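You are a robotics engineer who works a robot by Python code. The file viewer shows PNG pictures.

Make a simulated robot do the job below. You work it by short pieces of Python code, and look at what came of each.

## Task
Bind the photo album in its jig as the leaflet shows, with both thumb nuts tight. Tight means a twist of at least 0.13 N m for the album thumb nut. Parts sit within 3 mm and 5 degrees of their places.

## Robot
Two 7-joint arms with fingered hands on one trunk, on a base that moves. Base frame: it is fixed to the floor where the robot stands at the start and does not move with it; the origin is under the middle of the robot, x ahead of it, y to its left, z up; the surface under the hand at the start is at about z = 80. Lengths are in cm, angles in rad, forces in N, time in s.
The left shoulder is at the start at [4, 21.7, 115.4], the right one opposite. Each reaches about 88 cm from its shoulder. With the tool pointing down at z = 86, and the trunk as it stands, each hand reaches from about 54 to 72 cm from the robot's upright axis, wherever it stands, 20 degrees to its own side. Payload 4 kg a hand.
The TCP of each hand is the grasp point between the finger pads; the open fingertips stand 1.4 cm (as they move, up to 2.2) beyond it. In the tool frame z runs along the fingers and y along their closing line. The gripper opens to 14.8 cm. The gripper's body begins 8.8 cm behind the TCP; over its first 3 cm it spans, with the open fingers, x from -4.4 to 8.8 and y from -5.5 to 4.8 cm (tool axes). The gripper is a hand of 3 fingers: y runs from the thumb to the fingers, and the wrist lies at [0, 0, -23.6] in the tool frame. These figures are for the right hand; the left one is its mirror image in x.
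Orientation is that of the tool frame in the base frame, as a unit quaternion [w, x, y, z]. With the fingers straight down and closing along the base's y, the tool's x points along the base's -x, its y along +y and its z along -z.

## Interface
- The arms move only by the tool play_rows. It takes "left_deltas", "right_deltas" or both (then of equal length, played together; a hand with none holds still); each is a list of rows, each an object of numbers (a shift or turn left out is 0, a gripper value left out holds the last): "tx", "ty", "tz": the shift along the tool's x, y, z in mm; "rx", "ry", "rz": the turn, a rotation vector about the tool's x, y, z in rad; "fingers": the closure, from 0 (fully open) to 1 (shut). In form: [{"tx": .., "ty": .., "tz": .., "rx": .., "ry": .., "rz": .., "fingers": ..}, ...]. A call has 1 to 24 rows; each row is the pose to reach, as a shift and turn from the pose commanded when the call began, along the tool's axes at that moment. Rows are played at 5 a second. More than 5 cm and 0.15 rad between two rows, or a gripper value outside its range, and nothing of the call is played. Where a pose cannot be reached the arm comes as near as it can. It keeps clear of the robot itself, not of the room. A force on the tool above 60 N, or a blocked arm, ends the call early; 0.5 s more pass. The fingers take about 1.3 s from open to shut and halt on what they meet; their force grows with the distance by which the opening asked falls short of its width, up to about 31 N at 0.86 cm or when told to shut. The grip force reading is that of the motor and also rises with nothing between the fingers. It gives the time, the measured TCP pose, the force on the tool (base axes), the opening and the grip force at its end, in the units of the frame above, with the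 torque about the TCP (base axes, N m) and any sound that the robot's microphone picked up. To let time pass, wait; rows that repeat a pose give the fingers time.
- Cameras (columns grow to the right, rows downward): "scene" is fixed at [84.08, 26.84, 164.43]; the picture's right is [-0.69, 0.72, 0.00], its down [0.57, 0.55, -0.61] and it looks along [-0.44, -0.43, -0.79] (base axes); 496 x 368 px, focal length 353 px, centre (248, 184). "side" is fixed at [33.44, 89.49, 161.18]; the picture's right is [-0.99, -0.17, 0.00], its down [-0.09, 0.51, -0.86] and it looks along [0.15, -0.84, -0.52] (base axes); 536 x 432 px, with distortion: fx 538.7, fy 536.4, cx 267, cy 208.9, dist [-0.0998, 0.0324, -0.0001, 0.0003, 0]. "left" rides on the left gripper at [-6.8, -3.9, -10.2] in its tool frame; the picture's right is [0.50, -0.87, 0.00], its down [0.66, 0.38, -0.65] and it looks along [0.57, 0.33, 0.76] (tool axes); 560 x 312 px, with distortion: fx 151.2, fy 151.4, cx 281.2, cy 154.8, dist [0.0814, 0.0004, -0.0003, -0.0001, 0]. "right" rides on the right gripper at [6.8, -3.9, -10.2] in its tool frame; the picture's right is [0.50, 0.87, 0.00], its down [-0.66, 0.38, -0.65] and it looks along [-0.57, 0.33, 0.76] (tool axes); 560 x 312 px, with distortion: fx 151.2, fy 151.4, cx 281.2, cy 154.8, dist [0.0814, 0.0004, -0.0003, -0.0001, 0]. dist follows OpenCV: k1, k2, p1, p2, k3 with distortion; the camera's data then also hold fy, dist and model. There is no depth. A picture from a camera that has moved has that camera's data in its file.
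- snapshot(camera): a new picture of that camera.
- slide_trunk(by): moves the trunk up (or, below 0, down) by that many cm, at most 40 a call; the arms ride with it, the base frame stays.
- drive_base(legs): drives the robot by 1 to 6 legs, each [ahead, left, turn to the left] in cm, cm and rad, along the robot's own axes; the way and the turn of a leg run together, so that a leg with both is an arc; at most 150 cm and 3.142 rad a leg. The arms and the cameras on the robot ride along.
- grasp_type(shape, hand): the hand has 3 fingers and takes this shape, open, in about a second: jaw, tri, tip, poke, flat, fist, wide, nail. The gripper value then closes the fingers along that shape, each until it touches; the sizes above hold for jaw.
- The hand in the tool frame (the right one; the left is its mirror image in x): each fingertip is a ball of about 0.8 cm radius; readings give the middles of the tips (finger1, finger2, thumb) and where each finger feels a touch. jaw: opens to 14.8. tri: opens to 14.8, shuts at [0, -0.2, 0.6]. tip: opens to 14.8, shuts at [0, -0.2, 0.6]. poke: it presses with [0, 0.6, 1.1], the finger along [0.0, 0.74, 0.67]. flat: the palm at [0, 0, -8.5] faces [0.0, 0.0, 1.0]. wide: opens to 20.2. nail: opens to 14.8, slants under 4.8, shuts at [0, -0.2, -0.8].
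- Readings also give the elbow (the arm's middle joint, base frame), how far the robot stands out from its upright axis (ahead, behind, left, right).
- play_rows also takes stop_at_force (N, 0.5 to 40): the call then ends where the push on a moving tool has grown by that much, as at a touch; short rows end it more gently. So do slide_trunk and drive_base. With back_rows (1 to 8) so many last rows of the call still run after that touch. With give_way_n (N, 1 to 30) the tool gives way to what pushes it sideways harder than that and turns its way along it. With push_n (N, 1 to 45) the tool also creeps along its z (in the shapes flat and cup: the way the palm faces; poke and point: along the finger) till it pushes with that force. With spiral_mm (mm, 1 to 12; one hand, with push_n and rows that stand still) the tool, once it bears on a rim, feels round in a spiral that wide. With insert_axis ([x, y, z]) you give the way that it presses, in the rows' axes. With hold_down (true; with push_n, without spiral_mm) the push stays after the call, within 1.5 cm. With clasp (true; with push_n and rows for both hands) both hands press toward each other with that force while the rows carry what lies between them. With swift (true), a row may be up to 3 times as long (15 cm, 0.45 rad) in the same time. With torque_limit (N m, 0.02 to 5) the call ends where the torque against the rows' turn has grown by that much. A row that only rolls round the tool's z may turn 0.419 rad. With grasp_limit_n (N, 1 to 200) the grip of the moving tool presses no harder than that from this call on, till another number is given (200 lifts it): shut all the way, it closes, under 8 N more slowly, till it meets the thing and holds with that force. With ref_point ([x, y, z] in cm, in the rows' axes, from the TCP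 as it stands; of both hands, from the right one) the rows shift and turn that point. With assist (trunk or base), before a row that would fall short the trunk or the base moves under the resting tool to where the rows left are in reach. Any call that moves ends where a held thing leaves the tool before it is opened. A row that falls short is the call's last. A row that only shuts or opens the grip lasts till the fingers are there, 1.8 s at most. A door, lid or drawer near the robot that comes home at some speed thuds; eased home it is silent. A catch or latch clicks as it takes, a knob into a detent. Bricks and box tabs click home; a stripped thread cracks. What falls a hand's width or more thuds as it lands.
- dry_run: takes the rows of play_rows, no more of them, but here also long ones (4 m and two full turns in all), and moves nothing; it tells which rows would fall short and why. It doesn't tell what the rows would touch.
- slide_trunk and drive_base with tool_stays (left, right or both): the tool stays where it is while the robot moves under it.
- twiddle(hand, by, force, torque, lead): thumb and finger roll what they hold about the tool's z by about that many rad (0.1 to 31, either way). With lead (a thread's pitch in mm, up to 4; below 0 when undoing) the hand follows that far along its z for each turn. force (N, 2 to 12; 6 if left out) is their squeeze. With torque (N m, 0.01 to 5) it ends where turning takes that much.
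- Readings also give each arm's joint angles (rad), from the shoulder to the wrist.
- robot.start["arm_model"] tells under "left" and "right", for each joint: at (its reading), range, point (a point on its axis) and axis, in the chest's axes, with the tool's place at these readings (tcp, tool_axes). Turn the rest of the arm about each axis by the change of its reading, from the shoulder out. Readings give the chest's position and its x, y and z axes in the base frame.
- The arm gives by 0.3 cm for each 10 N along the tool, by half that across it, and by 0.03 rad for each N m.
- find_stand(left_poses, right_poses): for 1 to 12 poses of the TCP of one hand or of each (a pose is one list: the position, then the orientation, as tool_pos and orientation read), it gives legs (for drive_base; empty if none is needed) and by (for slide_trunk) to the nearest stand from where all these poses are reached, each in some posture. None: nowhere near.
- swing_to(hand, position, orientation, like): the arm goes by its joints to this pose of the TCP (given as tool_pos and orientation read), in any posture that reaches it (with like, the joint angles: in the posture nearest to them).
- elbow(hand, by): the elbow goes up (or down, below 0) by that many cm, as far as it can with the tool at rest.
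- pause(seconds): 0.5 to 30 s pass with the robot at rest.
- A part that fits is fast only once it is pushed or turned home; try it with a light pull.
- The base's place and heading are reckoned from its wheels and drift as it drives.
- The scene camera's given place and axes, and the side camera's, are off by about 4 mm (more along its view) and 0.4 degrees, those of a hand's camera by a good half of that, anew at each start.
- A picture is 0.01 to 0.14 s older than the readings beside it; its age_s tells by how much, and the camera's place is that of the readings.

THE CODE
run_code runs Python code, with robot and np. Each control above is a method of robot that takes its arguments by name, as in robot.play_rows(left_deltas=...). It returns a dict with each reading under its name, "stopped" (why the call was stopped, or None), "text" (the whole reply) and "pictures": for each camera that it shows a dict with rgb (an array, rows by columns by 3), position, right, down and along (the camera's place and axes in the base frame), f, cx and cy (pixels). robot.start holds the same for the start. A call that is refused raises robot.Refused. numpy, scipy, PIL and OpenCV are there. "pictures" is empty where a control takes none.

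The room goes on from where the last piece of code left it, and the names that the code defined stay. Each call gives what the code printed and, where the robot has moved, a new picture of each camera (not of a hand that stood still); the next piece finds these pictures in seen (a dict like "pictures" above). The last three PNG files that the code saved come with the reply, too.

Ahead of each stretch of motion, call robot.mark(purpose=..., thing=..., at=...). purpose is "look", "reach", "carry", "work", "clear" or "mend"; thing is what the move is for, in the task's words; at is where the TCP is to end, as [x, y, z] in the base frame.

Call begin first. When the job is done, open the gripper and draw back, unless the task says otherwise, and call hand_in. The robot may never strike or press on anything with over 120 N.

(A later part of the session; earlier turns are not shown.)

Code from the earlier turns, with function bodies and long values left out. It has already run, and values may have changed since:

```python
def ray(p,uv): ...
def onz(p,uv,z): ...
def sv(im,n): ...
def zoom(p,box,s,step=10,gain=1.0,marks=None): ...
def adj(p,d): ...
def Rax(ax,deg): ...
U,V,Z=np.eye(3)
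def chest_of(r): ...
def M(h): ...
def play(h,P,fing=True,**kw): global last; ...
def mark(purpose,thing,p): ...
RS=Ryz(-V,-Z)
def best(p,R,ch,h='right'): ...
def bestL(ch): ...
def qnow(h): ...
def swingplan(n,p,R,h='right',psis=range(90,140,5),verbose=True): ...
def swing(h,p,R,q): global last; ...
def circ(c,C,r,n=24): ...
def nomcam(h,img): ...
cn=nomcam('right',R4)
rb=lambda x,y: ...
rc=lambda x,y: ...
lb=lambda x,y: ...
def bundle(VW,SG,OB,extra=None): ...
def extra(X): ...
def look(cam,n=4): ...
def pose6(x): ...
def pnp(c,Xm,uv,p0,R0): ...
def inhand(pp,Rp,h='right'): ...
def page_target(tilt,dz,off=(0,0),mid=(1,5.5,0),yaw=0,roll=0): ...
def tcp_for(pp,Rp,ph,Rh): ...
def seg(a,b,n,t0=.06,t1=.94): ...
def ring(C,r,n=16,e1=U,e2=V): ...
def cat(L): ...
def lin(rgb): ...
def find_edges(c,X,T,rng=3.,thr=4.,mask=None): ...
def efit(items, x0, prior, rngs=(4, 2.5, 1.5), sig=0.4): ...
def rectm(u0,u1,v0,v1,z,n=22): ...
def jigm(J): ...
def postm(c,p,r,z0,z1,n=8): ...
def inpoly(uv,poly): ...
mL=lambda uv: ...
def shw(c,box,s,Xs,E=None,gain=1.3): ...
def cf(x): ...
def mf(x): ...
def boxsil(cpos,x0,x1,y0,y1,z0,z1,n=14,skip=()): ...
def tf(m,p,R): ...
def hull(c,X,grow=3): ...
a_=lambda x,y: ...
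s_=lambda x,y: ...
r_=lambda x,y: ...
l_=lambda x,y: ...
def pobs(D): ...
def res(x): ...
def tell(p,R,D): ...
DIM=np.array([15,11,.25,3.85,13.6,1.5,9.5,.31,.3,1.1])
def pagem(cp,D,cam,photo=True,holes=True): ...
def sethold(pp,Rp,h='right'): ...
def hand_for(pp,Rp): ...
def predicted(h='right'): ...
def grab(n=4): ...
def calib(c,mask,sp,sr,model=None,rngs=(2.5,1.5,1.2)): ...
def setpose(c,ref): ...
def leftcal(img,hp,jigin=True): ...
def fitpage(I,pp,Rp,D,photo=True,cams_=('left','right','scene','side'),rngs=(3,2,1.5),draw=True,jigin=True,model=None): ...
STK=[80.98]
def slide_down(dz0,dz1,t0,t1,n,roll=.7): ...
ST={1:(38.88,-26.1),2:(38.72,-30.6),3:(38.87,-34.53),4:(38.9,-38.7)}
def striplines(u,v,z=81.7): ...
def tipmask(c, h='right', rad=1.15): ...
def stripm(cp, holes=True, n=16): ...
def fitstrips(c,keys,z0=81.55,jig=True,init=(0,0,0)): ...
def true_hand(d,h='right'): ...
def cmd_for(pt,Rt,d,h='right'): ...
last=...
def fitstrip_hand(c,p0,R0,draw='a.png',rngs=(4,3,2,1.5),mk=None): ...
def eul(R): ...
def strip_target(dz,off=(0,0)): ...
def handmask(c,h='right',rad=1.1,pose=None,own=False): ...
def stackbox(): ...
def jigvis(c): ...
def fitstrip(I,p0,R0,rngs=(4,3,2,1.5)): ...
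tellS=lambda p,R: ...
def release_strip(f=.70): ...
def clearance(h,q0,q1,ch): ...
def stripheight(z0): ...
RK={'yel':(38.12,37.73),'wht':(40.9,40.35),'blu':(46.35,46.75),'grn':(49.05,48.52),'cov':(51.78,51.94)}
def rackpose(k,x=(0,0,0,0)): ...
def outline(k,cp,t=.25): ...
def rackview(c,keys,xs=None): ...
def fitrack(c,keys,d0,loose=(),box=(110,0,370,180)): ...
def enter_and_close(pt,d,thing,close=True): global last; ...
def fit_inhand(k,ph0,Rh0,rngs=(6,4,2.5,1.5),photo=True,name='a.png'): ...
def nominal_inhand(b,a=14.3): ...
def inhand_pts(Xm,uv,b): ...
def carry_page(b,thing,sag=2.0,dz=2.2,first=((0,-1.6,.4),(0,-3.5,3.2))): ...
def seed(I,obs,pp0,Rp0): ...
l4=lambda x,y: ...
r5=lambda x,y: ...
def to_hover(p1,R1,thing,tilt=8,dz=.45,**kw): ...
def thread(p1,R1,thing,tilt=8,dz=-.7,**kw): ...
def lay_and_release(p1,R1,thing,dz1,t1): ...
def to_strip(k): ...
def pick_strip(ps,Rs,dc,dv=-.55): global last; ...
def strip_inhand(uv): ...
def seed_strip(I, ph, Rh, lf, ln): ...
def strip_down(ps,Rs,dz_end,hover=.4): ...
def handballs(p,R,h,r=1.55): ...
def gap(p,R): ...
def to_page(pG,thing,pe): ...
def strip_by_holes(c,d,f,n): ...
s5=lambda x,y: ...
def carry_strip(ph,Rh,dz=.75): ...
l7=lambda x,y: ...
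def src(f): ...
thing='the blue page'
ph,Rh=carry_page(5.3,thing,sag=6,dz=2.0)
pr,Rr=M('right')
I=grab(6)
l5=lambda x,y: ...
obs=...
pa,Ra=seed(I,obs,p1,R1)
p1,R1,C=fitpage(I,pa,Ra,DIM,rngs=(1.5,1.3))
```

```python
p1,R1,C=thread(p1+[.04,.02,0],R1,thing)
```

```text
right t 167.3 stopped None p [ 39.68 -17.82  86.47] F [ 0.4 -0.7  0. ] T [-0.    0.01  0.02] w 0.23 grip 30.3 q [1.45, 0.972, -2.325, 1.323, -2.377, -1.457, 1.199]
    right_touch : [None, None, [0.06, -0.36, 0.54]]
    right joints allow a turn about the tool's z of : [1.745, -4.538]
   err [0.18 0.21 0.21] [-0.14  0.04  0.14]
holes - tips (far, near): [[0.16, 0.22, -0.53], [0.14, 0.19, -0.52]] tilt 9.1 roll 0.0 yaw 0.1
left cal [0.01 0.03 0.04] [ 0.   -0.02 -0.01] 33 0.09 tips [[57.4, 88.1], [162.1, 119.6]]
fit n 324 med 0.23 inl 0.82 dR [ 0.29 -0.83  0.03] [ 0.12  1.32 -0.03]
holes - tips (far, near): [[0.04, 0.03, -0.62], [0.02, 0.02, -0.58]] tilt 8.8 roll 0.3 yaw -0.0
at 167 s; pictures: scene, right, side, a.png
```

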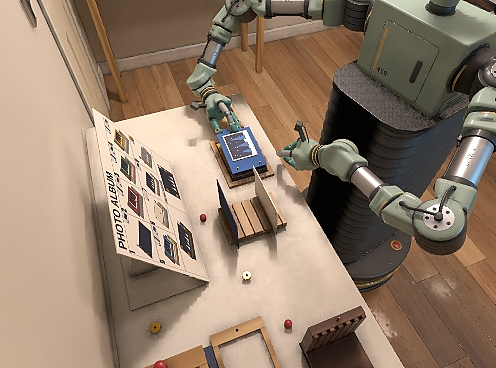

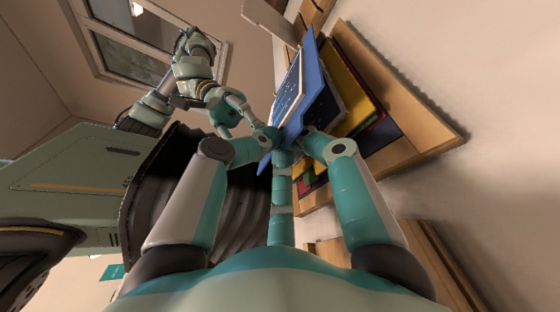

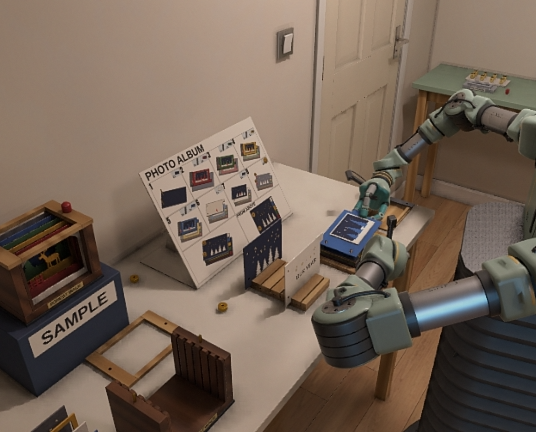

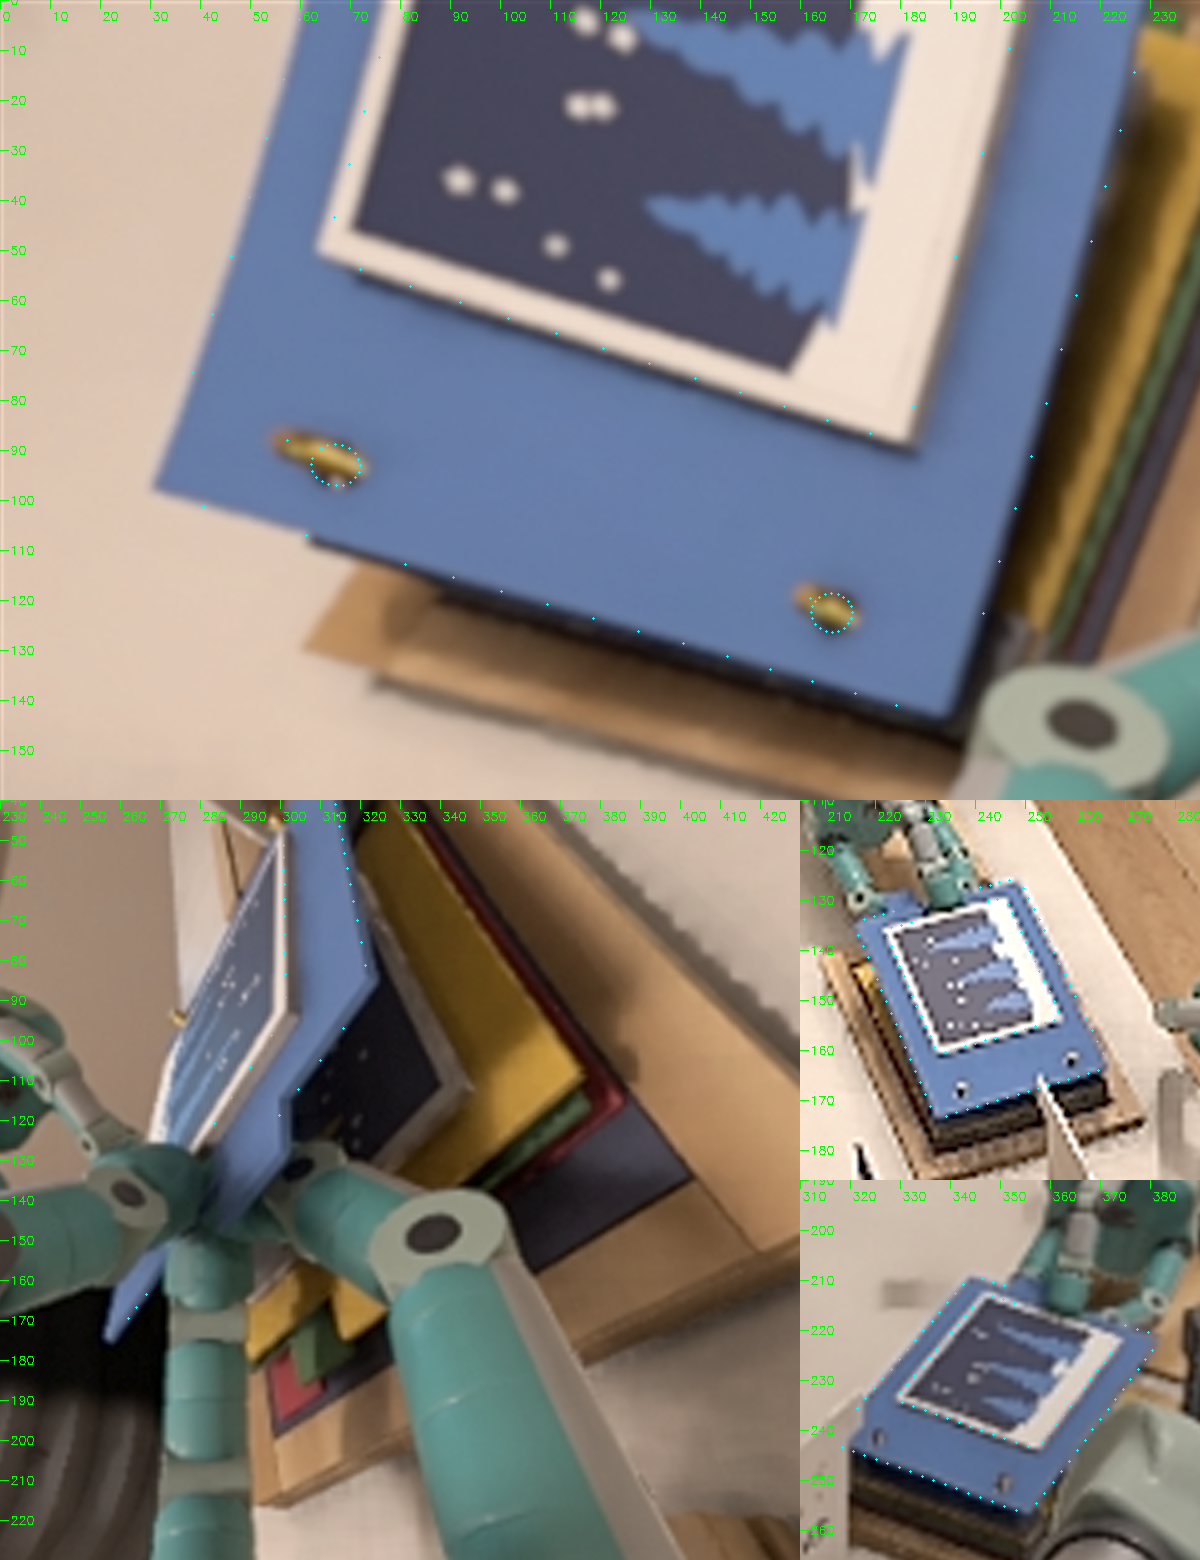

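```python
ok=lay_and_release(p1,R1,thing,-1.45,10); print(ok)
STK[0]=83.4; del RK['blu']
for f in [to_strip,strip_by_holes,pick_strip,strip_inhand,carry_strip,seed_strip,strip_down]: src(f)
```

```text
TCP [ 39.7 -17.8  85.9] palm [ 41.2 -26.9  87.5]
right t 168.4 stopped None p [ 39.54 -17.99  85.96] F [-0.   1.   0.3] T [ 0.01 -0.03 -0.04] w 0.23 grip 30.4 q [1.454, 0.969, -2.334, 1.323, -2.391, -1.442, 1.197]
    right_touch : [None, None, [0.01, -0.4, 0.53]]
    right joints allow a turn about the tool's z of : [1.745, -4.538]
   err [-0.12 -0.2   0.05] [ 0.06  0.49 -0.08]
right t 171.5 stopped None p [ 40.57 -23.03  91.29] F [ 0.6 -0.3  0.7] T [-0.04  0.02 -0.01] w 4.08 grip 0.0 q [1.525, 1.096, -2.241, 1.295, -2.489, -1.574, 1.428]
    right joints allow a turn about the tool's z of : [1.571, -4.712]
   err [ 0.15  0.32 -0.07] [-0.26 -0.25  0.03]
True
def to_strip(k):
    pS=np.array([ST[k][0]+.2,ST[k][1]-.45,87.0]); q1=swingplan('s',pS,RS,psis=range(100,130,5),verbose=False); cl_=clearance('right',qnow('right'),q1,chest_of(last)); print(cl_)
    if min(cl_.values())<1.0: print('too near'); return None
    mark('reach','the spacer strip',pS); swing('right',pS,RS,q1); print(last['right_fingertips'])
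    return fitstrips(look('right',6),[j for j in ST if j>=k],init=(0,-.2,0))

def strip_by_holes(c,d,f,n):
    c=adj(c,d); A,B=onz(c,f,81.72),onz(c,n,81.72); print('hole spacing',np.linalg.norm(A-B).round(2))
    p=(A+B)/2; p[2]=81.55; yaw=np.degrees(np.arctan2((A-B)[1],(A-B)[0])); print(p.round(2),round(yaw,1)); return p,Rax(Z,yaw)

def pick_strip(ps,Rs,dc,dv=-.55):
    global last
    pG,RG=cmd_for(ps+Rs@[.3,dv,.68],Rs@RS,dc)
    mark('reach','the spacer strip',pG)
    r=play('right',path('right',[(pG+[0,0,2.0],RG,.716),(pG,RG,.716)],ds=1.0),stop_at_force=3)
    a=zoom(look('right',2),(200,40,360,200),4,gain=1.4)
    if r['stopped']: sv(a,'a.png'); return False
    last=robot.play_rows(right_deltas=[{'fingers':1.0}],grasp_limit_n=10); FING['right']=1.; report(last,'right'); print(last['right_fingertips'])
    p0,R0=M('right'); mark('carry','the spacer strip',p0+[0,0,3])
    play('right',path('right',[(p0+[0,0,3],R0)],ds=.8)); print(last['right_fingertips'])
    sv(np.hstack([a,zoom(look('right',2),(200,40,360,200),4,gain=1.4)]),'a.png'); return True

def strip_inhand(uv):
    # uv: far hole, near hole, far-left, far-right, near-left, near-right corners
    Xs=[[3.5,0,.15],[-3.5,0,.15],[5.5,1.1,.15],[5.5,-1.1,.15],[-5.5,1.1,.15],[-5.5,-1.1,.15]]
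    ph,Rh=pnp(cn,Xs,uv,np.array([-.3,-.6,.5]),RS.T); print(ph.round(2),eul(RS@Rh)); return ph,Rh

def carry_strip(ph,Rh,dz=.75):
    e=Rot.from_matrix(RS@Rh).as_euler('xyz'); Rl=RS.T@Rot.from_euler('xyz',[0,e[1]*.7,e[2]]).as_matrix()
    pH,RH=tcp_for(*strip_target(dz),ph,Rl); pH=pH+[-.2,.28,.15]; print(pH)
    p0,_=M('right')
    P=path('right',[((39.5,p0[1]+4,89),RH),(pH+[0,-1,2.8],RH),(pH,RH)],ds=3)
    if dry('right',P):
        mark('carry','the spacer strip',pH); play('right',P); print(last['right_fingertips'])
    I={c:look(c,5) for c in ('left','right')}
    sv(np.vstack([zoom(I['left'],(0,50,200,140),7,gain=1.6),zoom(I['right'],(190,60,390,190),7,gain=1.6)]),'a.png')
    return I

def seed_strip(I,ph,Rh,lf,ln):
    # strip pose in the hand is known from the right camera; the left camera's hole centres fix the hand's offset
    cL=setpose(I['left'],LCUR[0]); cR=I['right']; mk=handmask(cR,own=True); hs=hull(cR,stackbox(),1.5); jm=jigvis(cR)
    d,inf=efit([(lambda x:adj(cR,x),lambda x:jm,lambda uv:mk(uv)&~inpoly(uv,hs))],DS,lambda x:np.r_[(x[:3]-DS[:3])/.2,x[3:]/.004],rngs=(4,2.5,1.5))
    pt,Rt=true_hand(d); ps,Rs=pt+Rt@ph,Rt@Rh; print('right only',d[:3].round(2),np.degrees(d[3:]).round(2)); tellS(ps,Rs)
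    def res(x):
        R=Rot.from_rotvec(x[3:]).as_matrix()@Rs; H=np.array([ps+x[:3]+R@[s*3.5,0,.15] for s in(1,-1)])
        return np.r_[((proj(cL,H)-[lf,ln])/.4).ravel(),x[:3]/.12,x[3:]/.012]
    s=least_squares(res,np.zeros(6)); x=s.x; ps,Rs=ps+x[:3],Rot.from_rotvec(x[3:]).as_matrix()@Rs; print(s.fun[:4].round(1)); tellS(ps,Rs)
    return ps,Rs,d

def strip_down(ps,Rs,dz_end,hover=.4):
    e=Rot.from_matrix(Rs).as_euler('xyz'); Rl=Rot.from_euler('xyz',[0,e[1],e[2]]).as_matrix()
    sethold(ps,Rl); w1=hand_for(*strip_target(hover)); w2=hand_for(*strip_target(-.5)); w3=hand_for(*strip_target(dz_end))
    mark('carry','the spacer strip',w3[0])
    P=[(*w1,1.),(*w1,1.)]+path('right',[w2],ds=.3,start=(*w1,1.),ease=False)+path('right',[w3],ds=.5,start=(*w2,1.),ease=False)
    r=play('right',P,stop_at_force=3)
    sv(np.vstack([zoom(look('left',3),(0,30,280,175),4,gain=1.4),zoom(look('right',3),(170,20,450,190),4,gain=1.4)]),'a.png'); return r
at 172 s; pictures: scene, right, side, b.png
```

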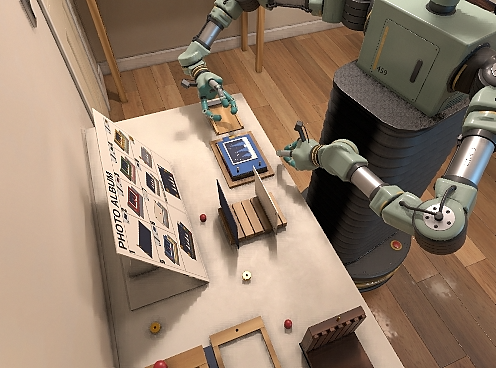

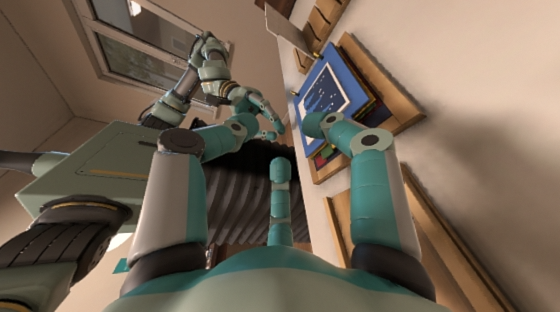

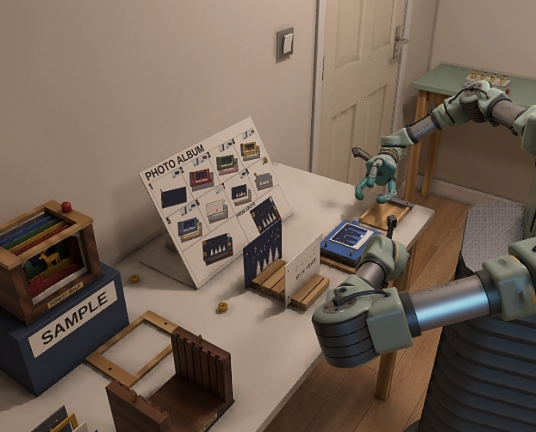

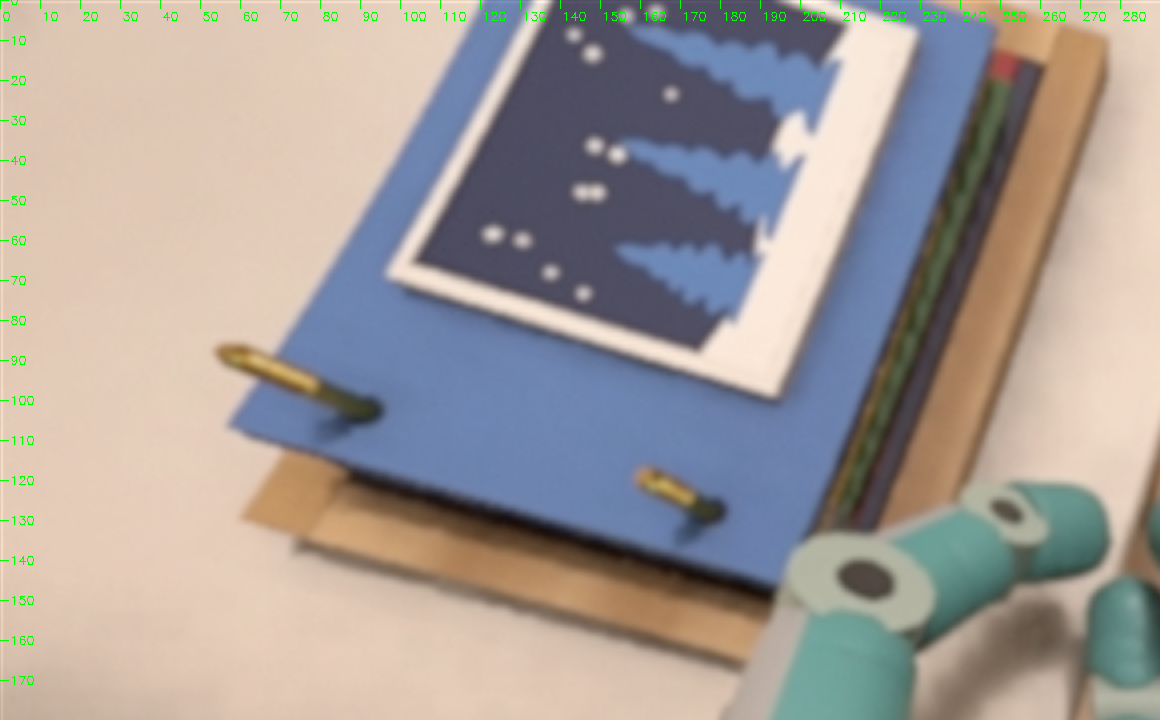

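```python
ST[4]=(38.8,-38.9)
cs=look('side',4); 
sv(shw(cs,(350,180,430,240),12,[np.array([[38.8+a,-38.9+b,81.7] for a,b in[(3.5,0),(-3.5,0),(5.5,1.1),(5.5,-1.1),(-5.5,1.1),(-5.5,-1.1)]])]),'b.png')
k=4
pS=np.array([ST[k][0]+.2,ST[k][1]-.45,87.0]); q1=swingplan('s',pS,RS,psis=range(100,130,5),verbose=False); cl_=clearance('right',qnow('right'),q1,chest_of(last)); print(cl_)
if min(cl_.values())>=1.0:
    mark('reach','the spacer strip',pS); swing('right',pS,RS,q1); print(last['right_fingertips'])
    cR=look('right',4); sv(zoom(cR,(170,20,420,200),5,gain=1.4),'a.png')
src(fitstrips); print(s5(0,0),s5(5,5))
```

```text
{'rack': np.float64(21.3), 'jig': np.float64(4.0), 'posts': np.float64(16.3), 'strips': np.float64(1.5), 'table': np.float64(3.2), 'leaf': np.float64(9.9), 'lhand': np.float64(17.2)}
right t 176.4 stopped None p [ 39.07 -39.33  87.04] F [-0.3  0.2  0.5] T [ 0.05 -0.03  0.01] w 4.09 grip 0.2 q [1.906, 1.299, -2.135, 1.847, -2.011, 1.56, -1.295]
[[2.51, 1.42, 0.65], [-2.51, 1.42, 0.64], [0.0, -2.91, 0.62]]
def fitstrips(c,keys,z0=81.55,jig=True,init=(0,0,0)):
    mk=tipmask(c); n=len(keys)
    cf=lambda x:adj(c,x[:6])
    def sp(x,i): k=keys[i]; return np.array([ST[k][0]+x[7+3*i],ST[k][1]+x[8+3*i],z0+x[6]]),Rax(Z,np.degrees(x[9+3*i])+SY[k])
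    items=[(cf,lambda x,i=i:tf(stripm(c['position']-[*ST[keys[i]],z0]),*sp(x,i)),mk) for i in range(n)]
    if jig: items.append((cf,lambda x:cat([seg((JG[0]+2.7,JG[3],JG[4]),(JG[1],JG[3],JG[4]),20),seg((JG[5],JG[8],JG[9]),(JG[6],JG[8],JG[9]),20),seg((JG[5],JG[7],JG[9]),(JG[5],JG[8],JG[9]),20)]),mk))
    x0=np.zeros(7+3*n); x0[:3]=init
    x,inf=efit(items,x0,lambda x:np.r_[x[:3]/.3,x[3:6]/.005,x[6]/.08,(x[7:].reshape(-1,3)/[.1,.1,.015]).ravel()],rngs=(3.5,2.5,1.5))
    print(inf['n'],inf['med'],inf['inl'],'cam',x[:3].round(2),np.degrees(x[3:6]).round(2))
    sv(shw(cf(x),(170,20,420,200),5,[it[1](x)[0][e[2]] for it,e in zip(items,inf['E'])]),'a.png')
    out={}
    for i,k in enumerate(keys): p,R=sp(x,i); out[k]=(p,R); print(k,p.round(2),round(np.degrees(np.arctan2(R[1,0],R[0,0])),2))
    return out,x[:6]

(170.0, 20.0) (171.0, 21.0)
at 176 s; pictures: scene, right, side, b.png, a.png
```

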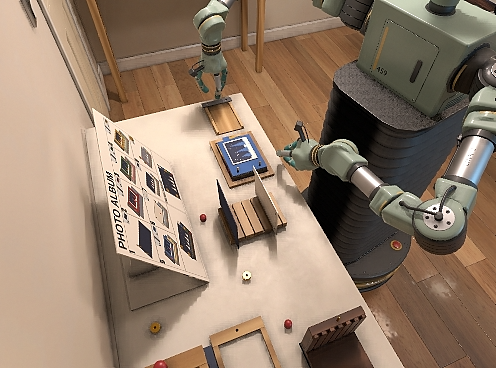

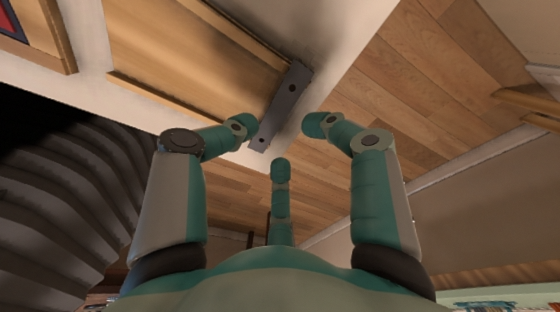

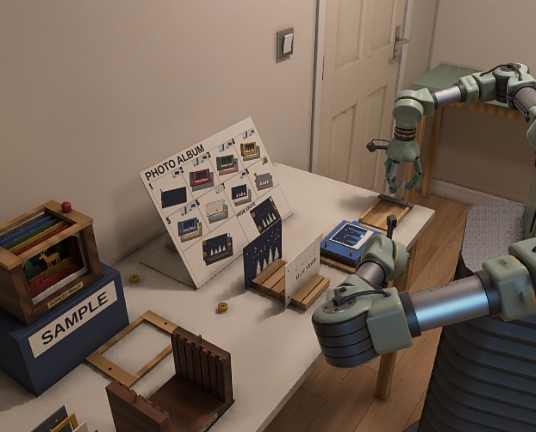

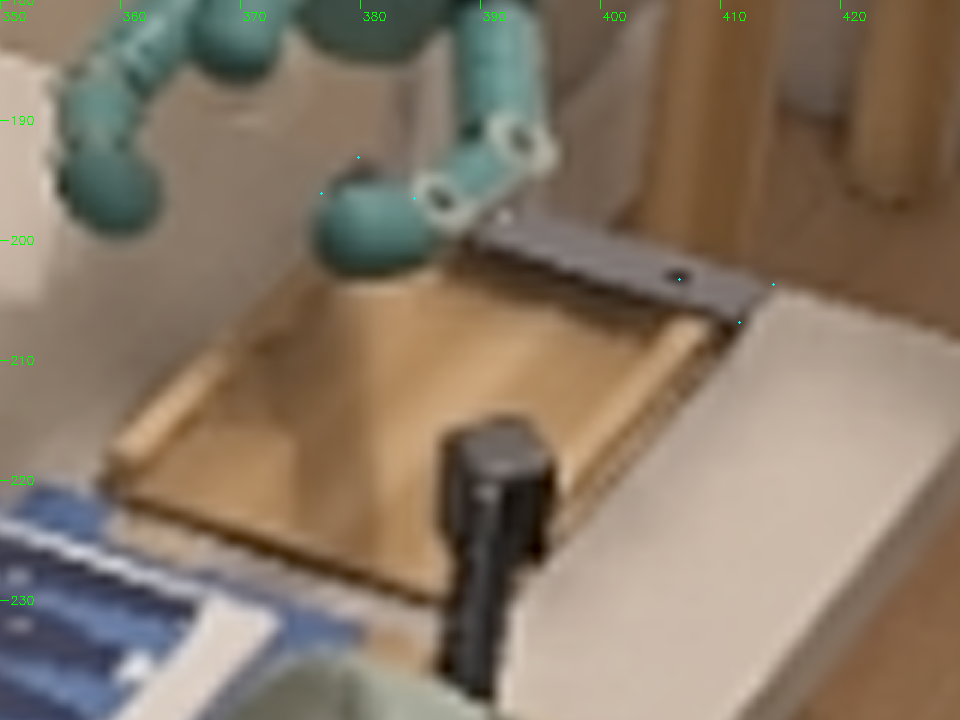

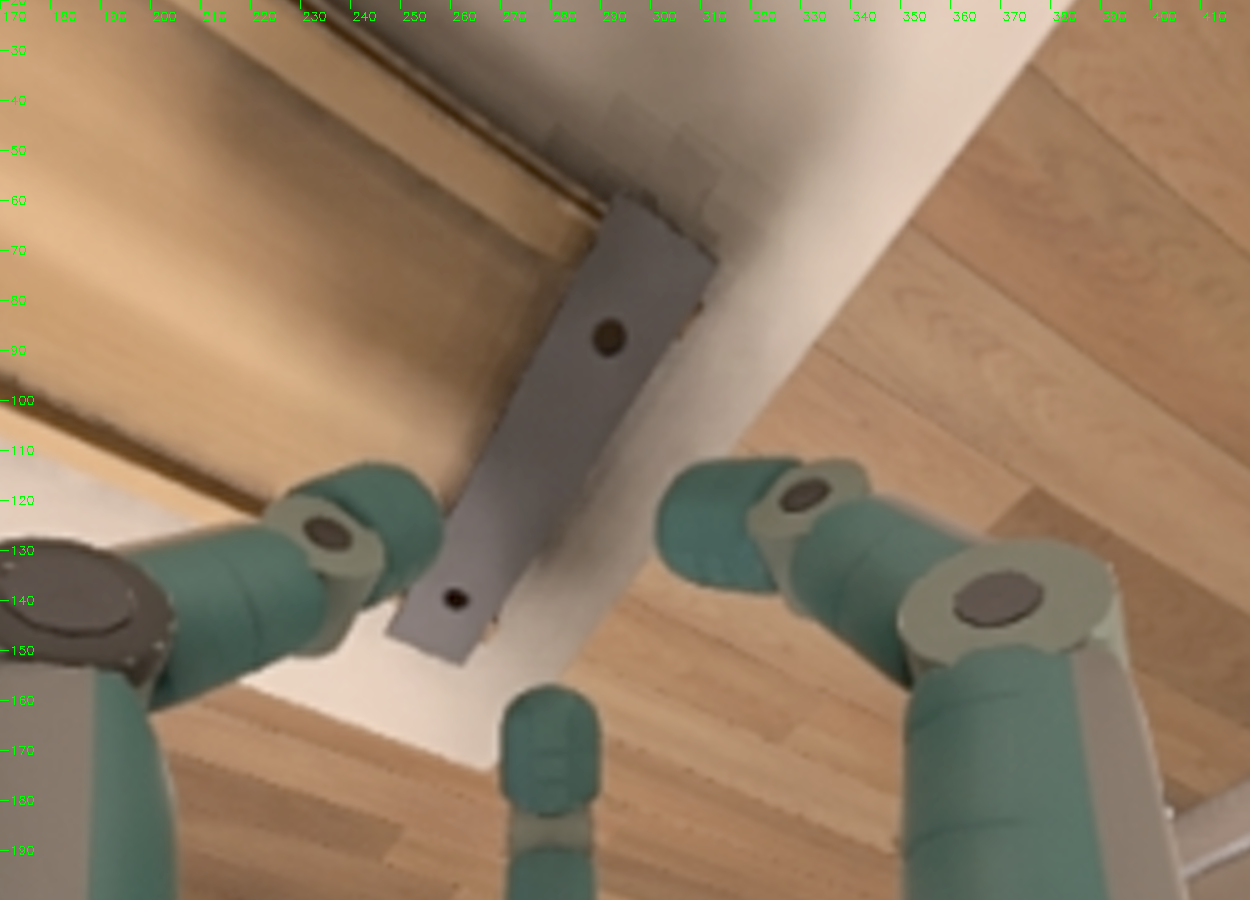

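```python
d4=np.r_[.1,-.3,0,0,0,0]
ps,Rs=strip_by_holes(cR,d4,s5(610,337),s5(456,599))
ok=pick_strip(ps,Rs,d4,dv=-.55); print(ok)
```

```text
hole spacing 7.1
[ 38.77 -39.    81.55] -0.3
right t 178.7 stopped None p [ 39.   -39.18  82.02] F [ 0.4  0.3 -0.2] T [0.03 0.01 0.03] w 4.08 grip 0.0 q [1.768, 1.272, -2.135, 1.813, -2.007, 1.407, -1.223]
    right_touch : [None, [-2.64, 1.07, 1.5], [0.02, -3.15, 1.51]]
    right joints allow a turn about the tool's z of : [4.363, -1.745]
   err [ 0.03  0.07 -0.21] [0.22 0.05 0.1 ]
right t 179.6 stopped None p [ 38.9  -39.31  82.16] F [ 1.1 -0.9  2. ] T [ 0.    0.   -0.03] w 3.04 grip 10.1 q [1.768, 1.271, -2.136, 1.813, -2.011, 1.414, -1.223]
    left_mean force : [-0.16, -0.05, 0.16]
    right_mean force : [0.13, -0.02, 2.01]
    right_touch : [[2.22, 0.81, 1.16], [-1.95, 0.62, 0.58], [0.0, -1.77, 0.87]]
    right joints allow a turn about the tool's z of : [4.363, -1.745]
[[2.14, 1.36, 0.56], [-1.87, 1.19, 0.59], [-0.05, -2.24, 0.63]]
right t 180.9 stopped stopped in row 5 (right hand): the held thing left the tool; the commanded pose is now the measured one p [ 38.9 -39.3  83.7] F [-0.5 -0.   1. ] T [-0.03  0.03  0.  ] w 0.57 grip 7.6 q [1.805, 1.283, -2.124, 1.826, -2.018, 1.473, -1.251]
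    right_touch : [None, [-0.63, -0.25, 0.7], [0.06, -0.56, 0.62]]
    right joints allow a turn about the tool's z of : [4.363, -1.745]
    stopped in row 5 (right hand) : the held thing left the tool; the commanded pose is now the measured one
   err [-0.    0.01 -1.46] [0. 0. 0.]
[[0.95, 0.6, 0.59], [-0.63, 0.47, 0.73], [0.01, -1.24, 0.52]]
True
at 181 s; pictures: scene, right, side, a.png
```

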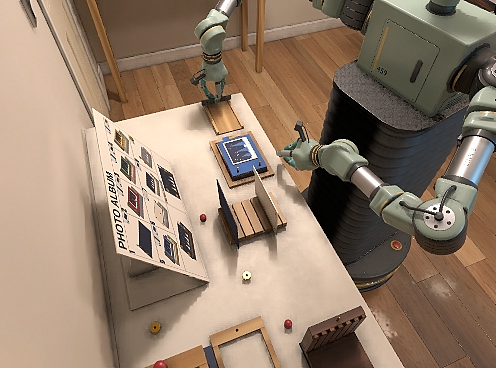

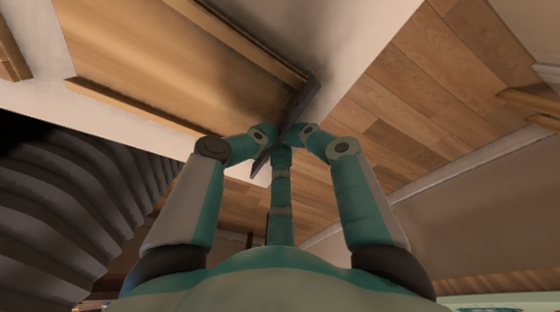

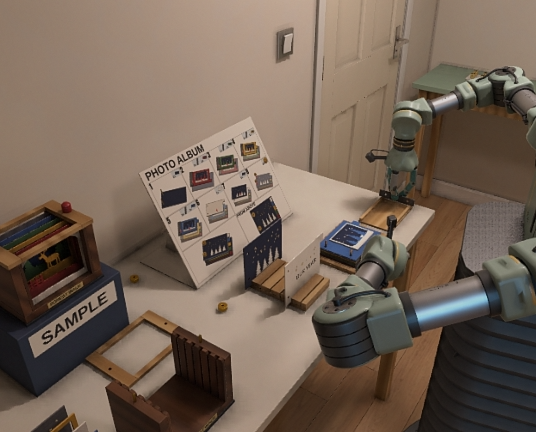

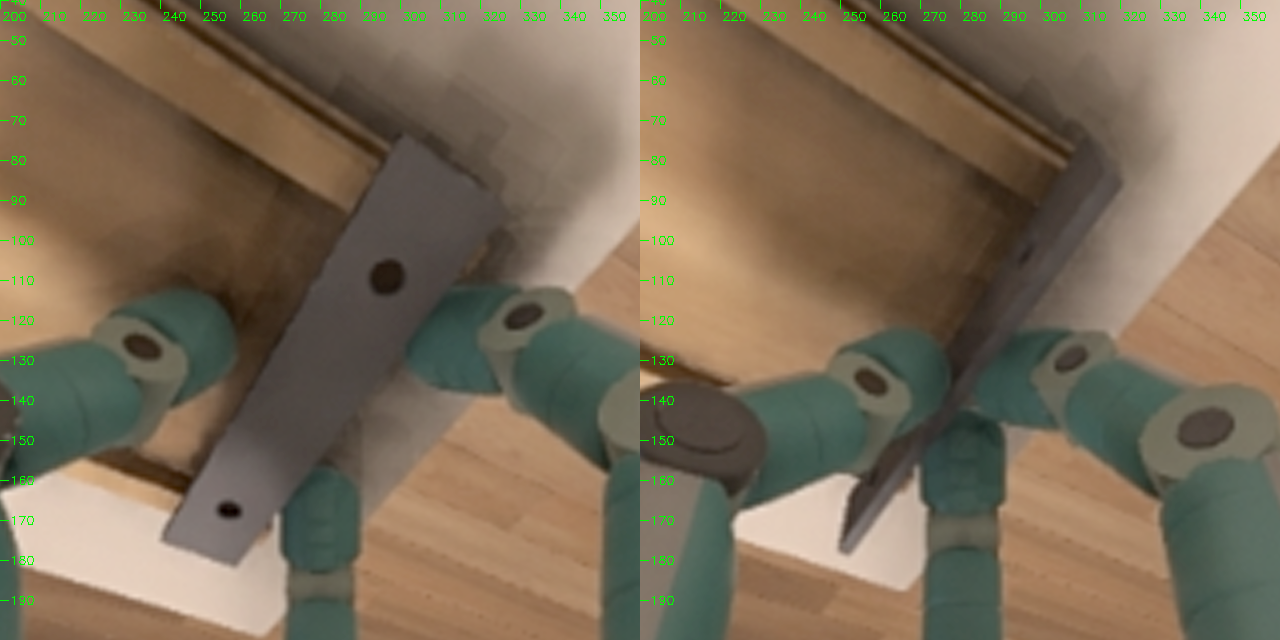

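```python
cR=look('right',6)
sv(zoom(cR,(235,60,335,190),9,gain=2.2),'a.png')
sv(np.hstack([zoom(look('side',6),(360,175,430,235),10,gain=1.4),zoom(look('scene',6),(190,80,250,140),10,gain=1.2)]),'b.png')
print(last['text'])
```

```text
time_s: 180.9
left_tool_pos: [22.36, -16.16, 84.05]
left_orientation: [0.185, 0.499, 0.749, -0.394]
left_ft_force: [0.3, -1.4, 0.0]
left_torque: [0.03, -0.01, 0.01]
left_width: 1.12
left_finger_force: 0.1
left_shape: jaw
left_fingertips: [[-1.09, 0.69, 0.56], [1.09, 0.65, 0.61], [-0.07, -1.29, 0.58]]
left_joint angles: [1.234, 0.492, -1.754, 2.11, -2.431, 0.651, -0.869]
left_elbow: [30.89, 29.24, 103.91]
right_tool_pos: [18.86, -51.98, 83.7]
right_orientation: [0.002, 0.977, -0.215, -0.002]
right_ft_force: [-0.5, 0.2, 1.0]
right_torque: [-0.02, 0.04, 0.0]
right_width: 0.57
right_finger_force: 7.6
right_shape: jaw
right_fingertips: [[0.95, 0.6, 0.59], [-0.63, 0.47, 0.73], [0.01, -1.24, 0.52]]
right_touch: [-, [-0.63, -0.25, 0.7], [0.06, -0.56, 0.62]]
right_joint angles: [1.805, 1.283, -2.124, 1.826, -2.018, 1.473, -1.251]
right_elbow: [-7.3, -57.13, 116.82]
right joints allow a turn about the tool's z of: [4.363, -1.745]
trunk travel left (down, up): [-32.4, 18.2]
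robot x, y, heading: [-11.41, 1.48, -0.218]
stands out: [51.6, 27.6, 42.7, 63.2]
chest position: [-11.14, 1.1, 115.26]
chest axes: [[0.9761, -0.2175, -0.0038], [0.2175, 0.9761, 0.0015], [0.0034, -0.0023, 1.0]]
stopped in row 5 (right hand): the held thing left the tool; the commanded pose is now the measured one
at 181 s; pictures: a.png, b.png
```

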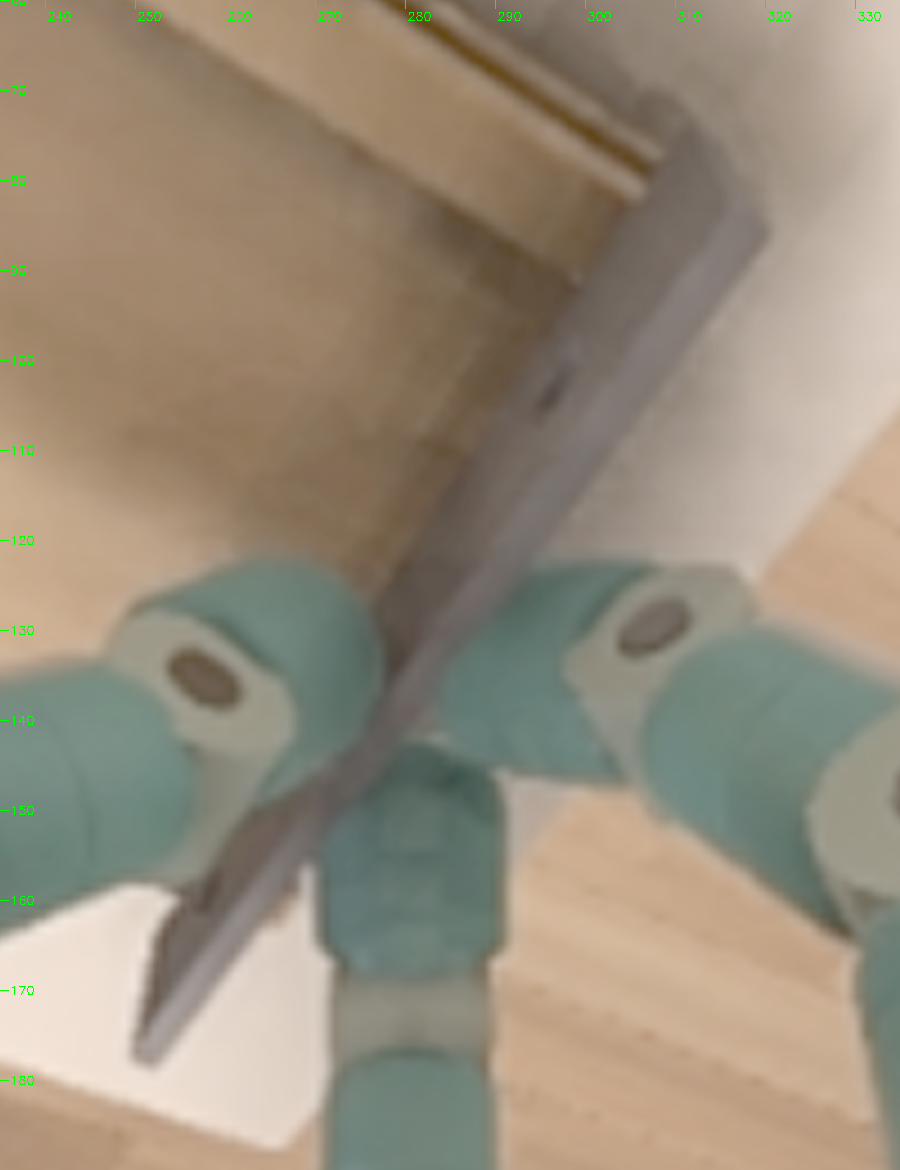

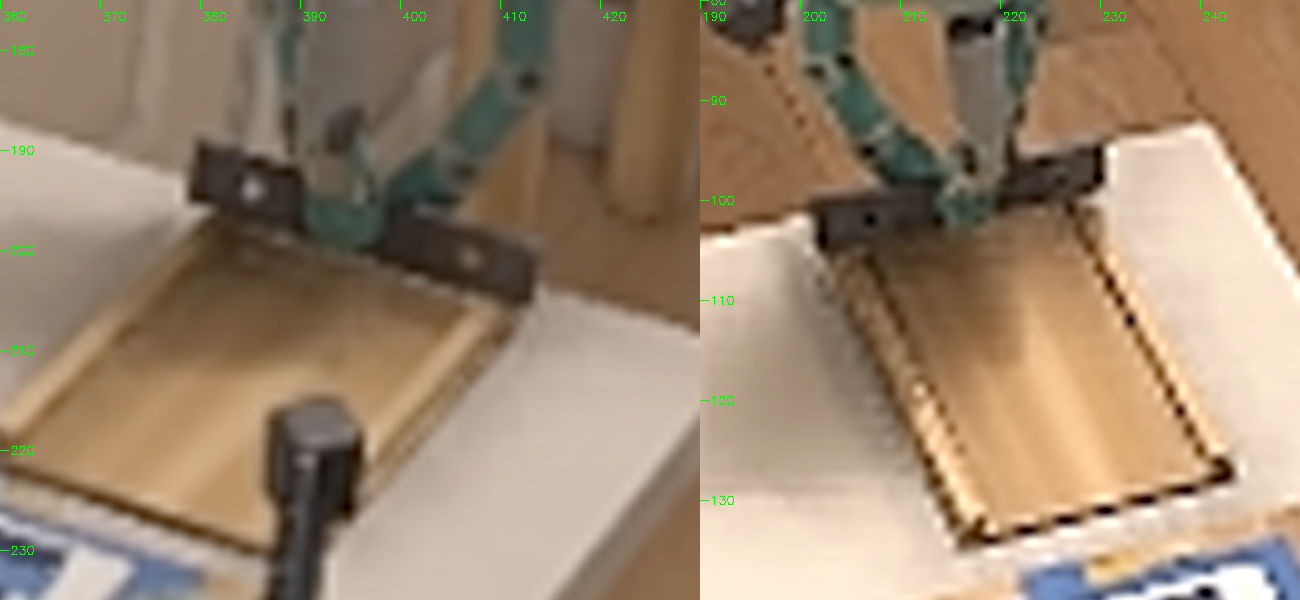

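```python
z9=lambda x,y:(235+x/9,60+y/9)
# strip axes: x long (far +), y across, z normal; thumb-side face is +z
Xs=[[5.5,1.1,.15],[5.5,-1.1,.15],[5.5,-1.1,-.15],[-5.5,-1.1,.15],[-5.5,-1.1,-.15],[-5.5,1.1,.15],[3.5,0,.15],[-3.5,0,.15]]
uv=np.array([z9(690,128),z9(738,203),z9(770,232),z9(133,1053),z9(155,1066),z9(160,930),z9(552,385),z9(207,895)])
R0h=RS.T@Rax(U,-90)
print(Rax(U,-90).round(1))
phS,RhS=pnp(cn,Xs,uv,np.array([-.3,-.4,.6]),R0h)
print(phS.round(2),eul(RS@RhS))
pr,Rr=M('right'); W=np.array(Xs)@(Rr@RhS).T+pr+Rr@phS; print(W.round(2))
cs=look('side',3); cc=look('scene',3)
sv(np.hstack([shw(cs,(360,175,430,235),10,[W+[.1,-.3,-.15]]),shw(cc,(190,80,250,140),10,[W+[.1,-.3,-.15]])]),'b.png')
```

```text
[[ 1.  0.  0.]
 [ 0.  0.  1.]
 [ 0. -1.  0.]]
  res [-0.1 -0.3 -0.3  0.5 -0.4 -0.2 -0.3  0.6 -0.2  0.1 -0.4 -0.1  1.  -0.1  0.8 -0.6]
[-0.2  -0.36  1.58] [-89.6  -0.1  -1.4]
[[ 44.19 -38.93  81.  ]
 [ 44.19 -38.94  83.2 ]
 [ 44.19 -39.24  83.2 ]
 [ 33.2  -38.66  83.22]
 [ 33.19 -38.96  83.22]
 [ 33.19 -38.65  81.02]
 [ 42.19 -38.88  82.11]
 [ 35.19 -38.71  82.12]]
at 181 s; pictures: b.png
```

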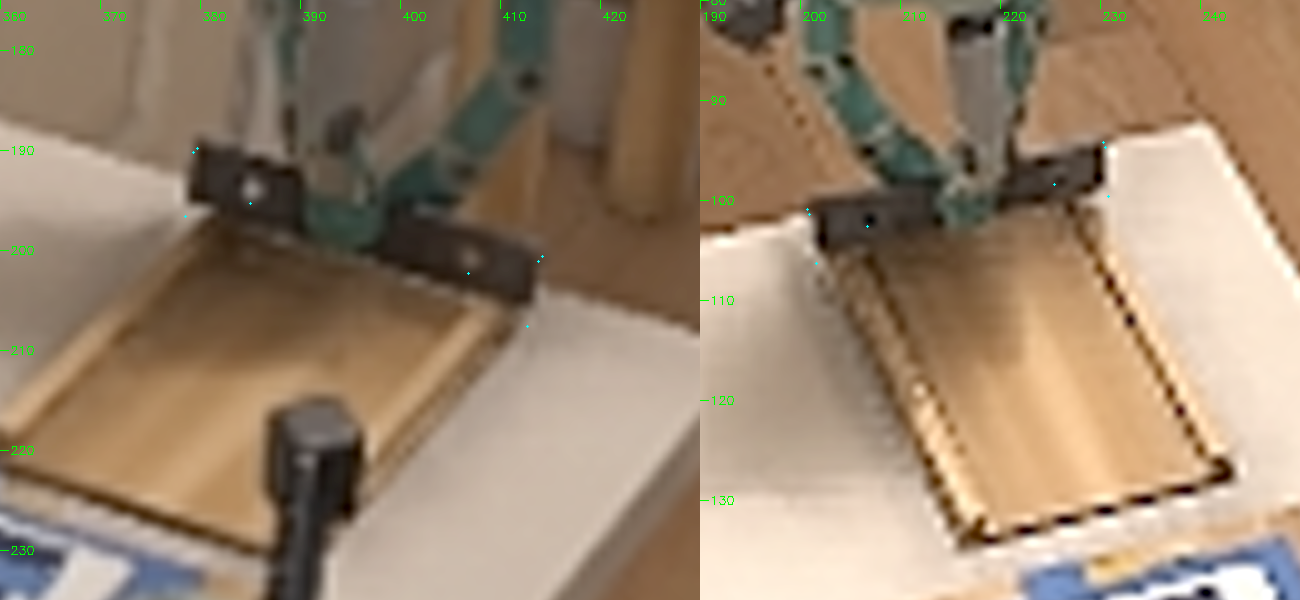

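```python
def onplane(c,uv,ax,val):
    d_=ray(c,np.array(uv,float)); return c['position']+d_*(val-c['position'][ax])/d_[ax]
for nm_,c_,pts in [('side',cs,[(385.2,193.8),(406.9,200.7),(379,195.2),(412.6,205.2),(379.5,189.3),(413.5,199.3)]),('scene',cc,[(207,101.8),(202,105),(230.3,98.3),(201.2,100.3),(230.3,94.2)])]:
    for uv_ in pts: print(nm_,uv_,onplane(c_,uv_,1,-39.05).round(2))
# where the rails end, from the earlier and present pictures
ca=adj(cR,d4)
for uv_ in [z9(270,915),z9(300,870)]: print('near rail end',onz(ca,uv_,81.4).round(2))
```

```text
side (385.2, 193.8) [ 42.24 -39.05  82.57]
side (406.9, 200.7) [ 35.36 -39.05  82.47]
side (379, 195.2) [ 44.12 -39.05  81.48]
side (412.6, 205.2) [ 33.47 -39.05  81.58]
side (379.5, 189.3) [ 44.19 -39.05  83.48]
side (413.5, 199.3) [ 33.48 -39.05  83.56]
scene (207, 101.8) [ 42.18 -39.05  82.4 ]
scene (202, 105) [ 44.12 -39.05  81.53]
scene (230.3, 98.3) [ 33.42 -39.05  81.43]
scene (201.2, 100.3) [ 44.19 -39.05  83.65]
scene (230.3, 94.2) [ 33.35 -39.05  83.25]
near rail end [ 34.59 -40.01  81.4 ]
near rail end [ 35.46 -39.99  81.4 ]
at 181 s; pictures: none, as the robot has not moved
```

```python
p0,R0=M('right')
pe=p0+[0,1.4,-.15]
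mark('mend','the spacer strip',pe)
P=[(p0+[0,.1,-.12],R0,1.),(p0+[0,.3,-.17],R0,1.),(p0+[0,.5,-.17],R0,.88),(p0+[0,.8,-.15],R0,.79),(p0+[0,1.15,-.15],R0,.72),(pe,R0,.71),(pe,R0,.71)]
r=play('right',P,stop_at_force=6); print(last['right_fingertips'])
cR=look('right',5); sv(zoom(cR,(170,20,420,200),5,gain=1.4),'a.png')
```

```text
right t 182.7 stopped None p [ 38.83 -38.13  83.46] F [-0.1  0.3 -0.3] T [-0.04  0.04  0.01] w 4.27 grip 0.0 q [1.787, 1.258, -2.114, 1.85, -2.025, 1.463, -1.199]
    right joints allow a turn about the tool's z of : [4.189, -1.745]
   err [-0.07 -0.23 -0.09] [0. 0. 0.]
[[2.52, 1.57, 0.62], [-2.6, 1.54, 0.61], [0.01, -2.95, 0.59]]
at 183 s; pictures: scene, right, side, a.png
```

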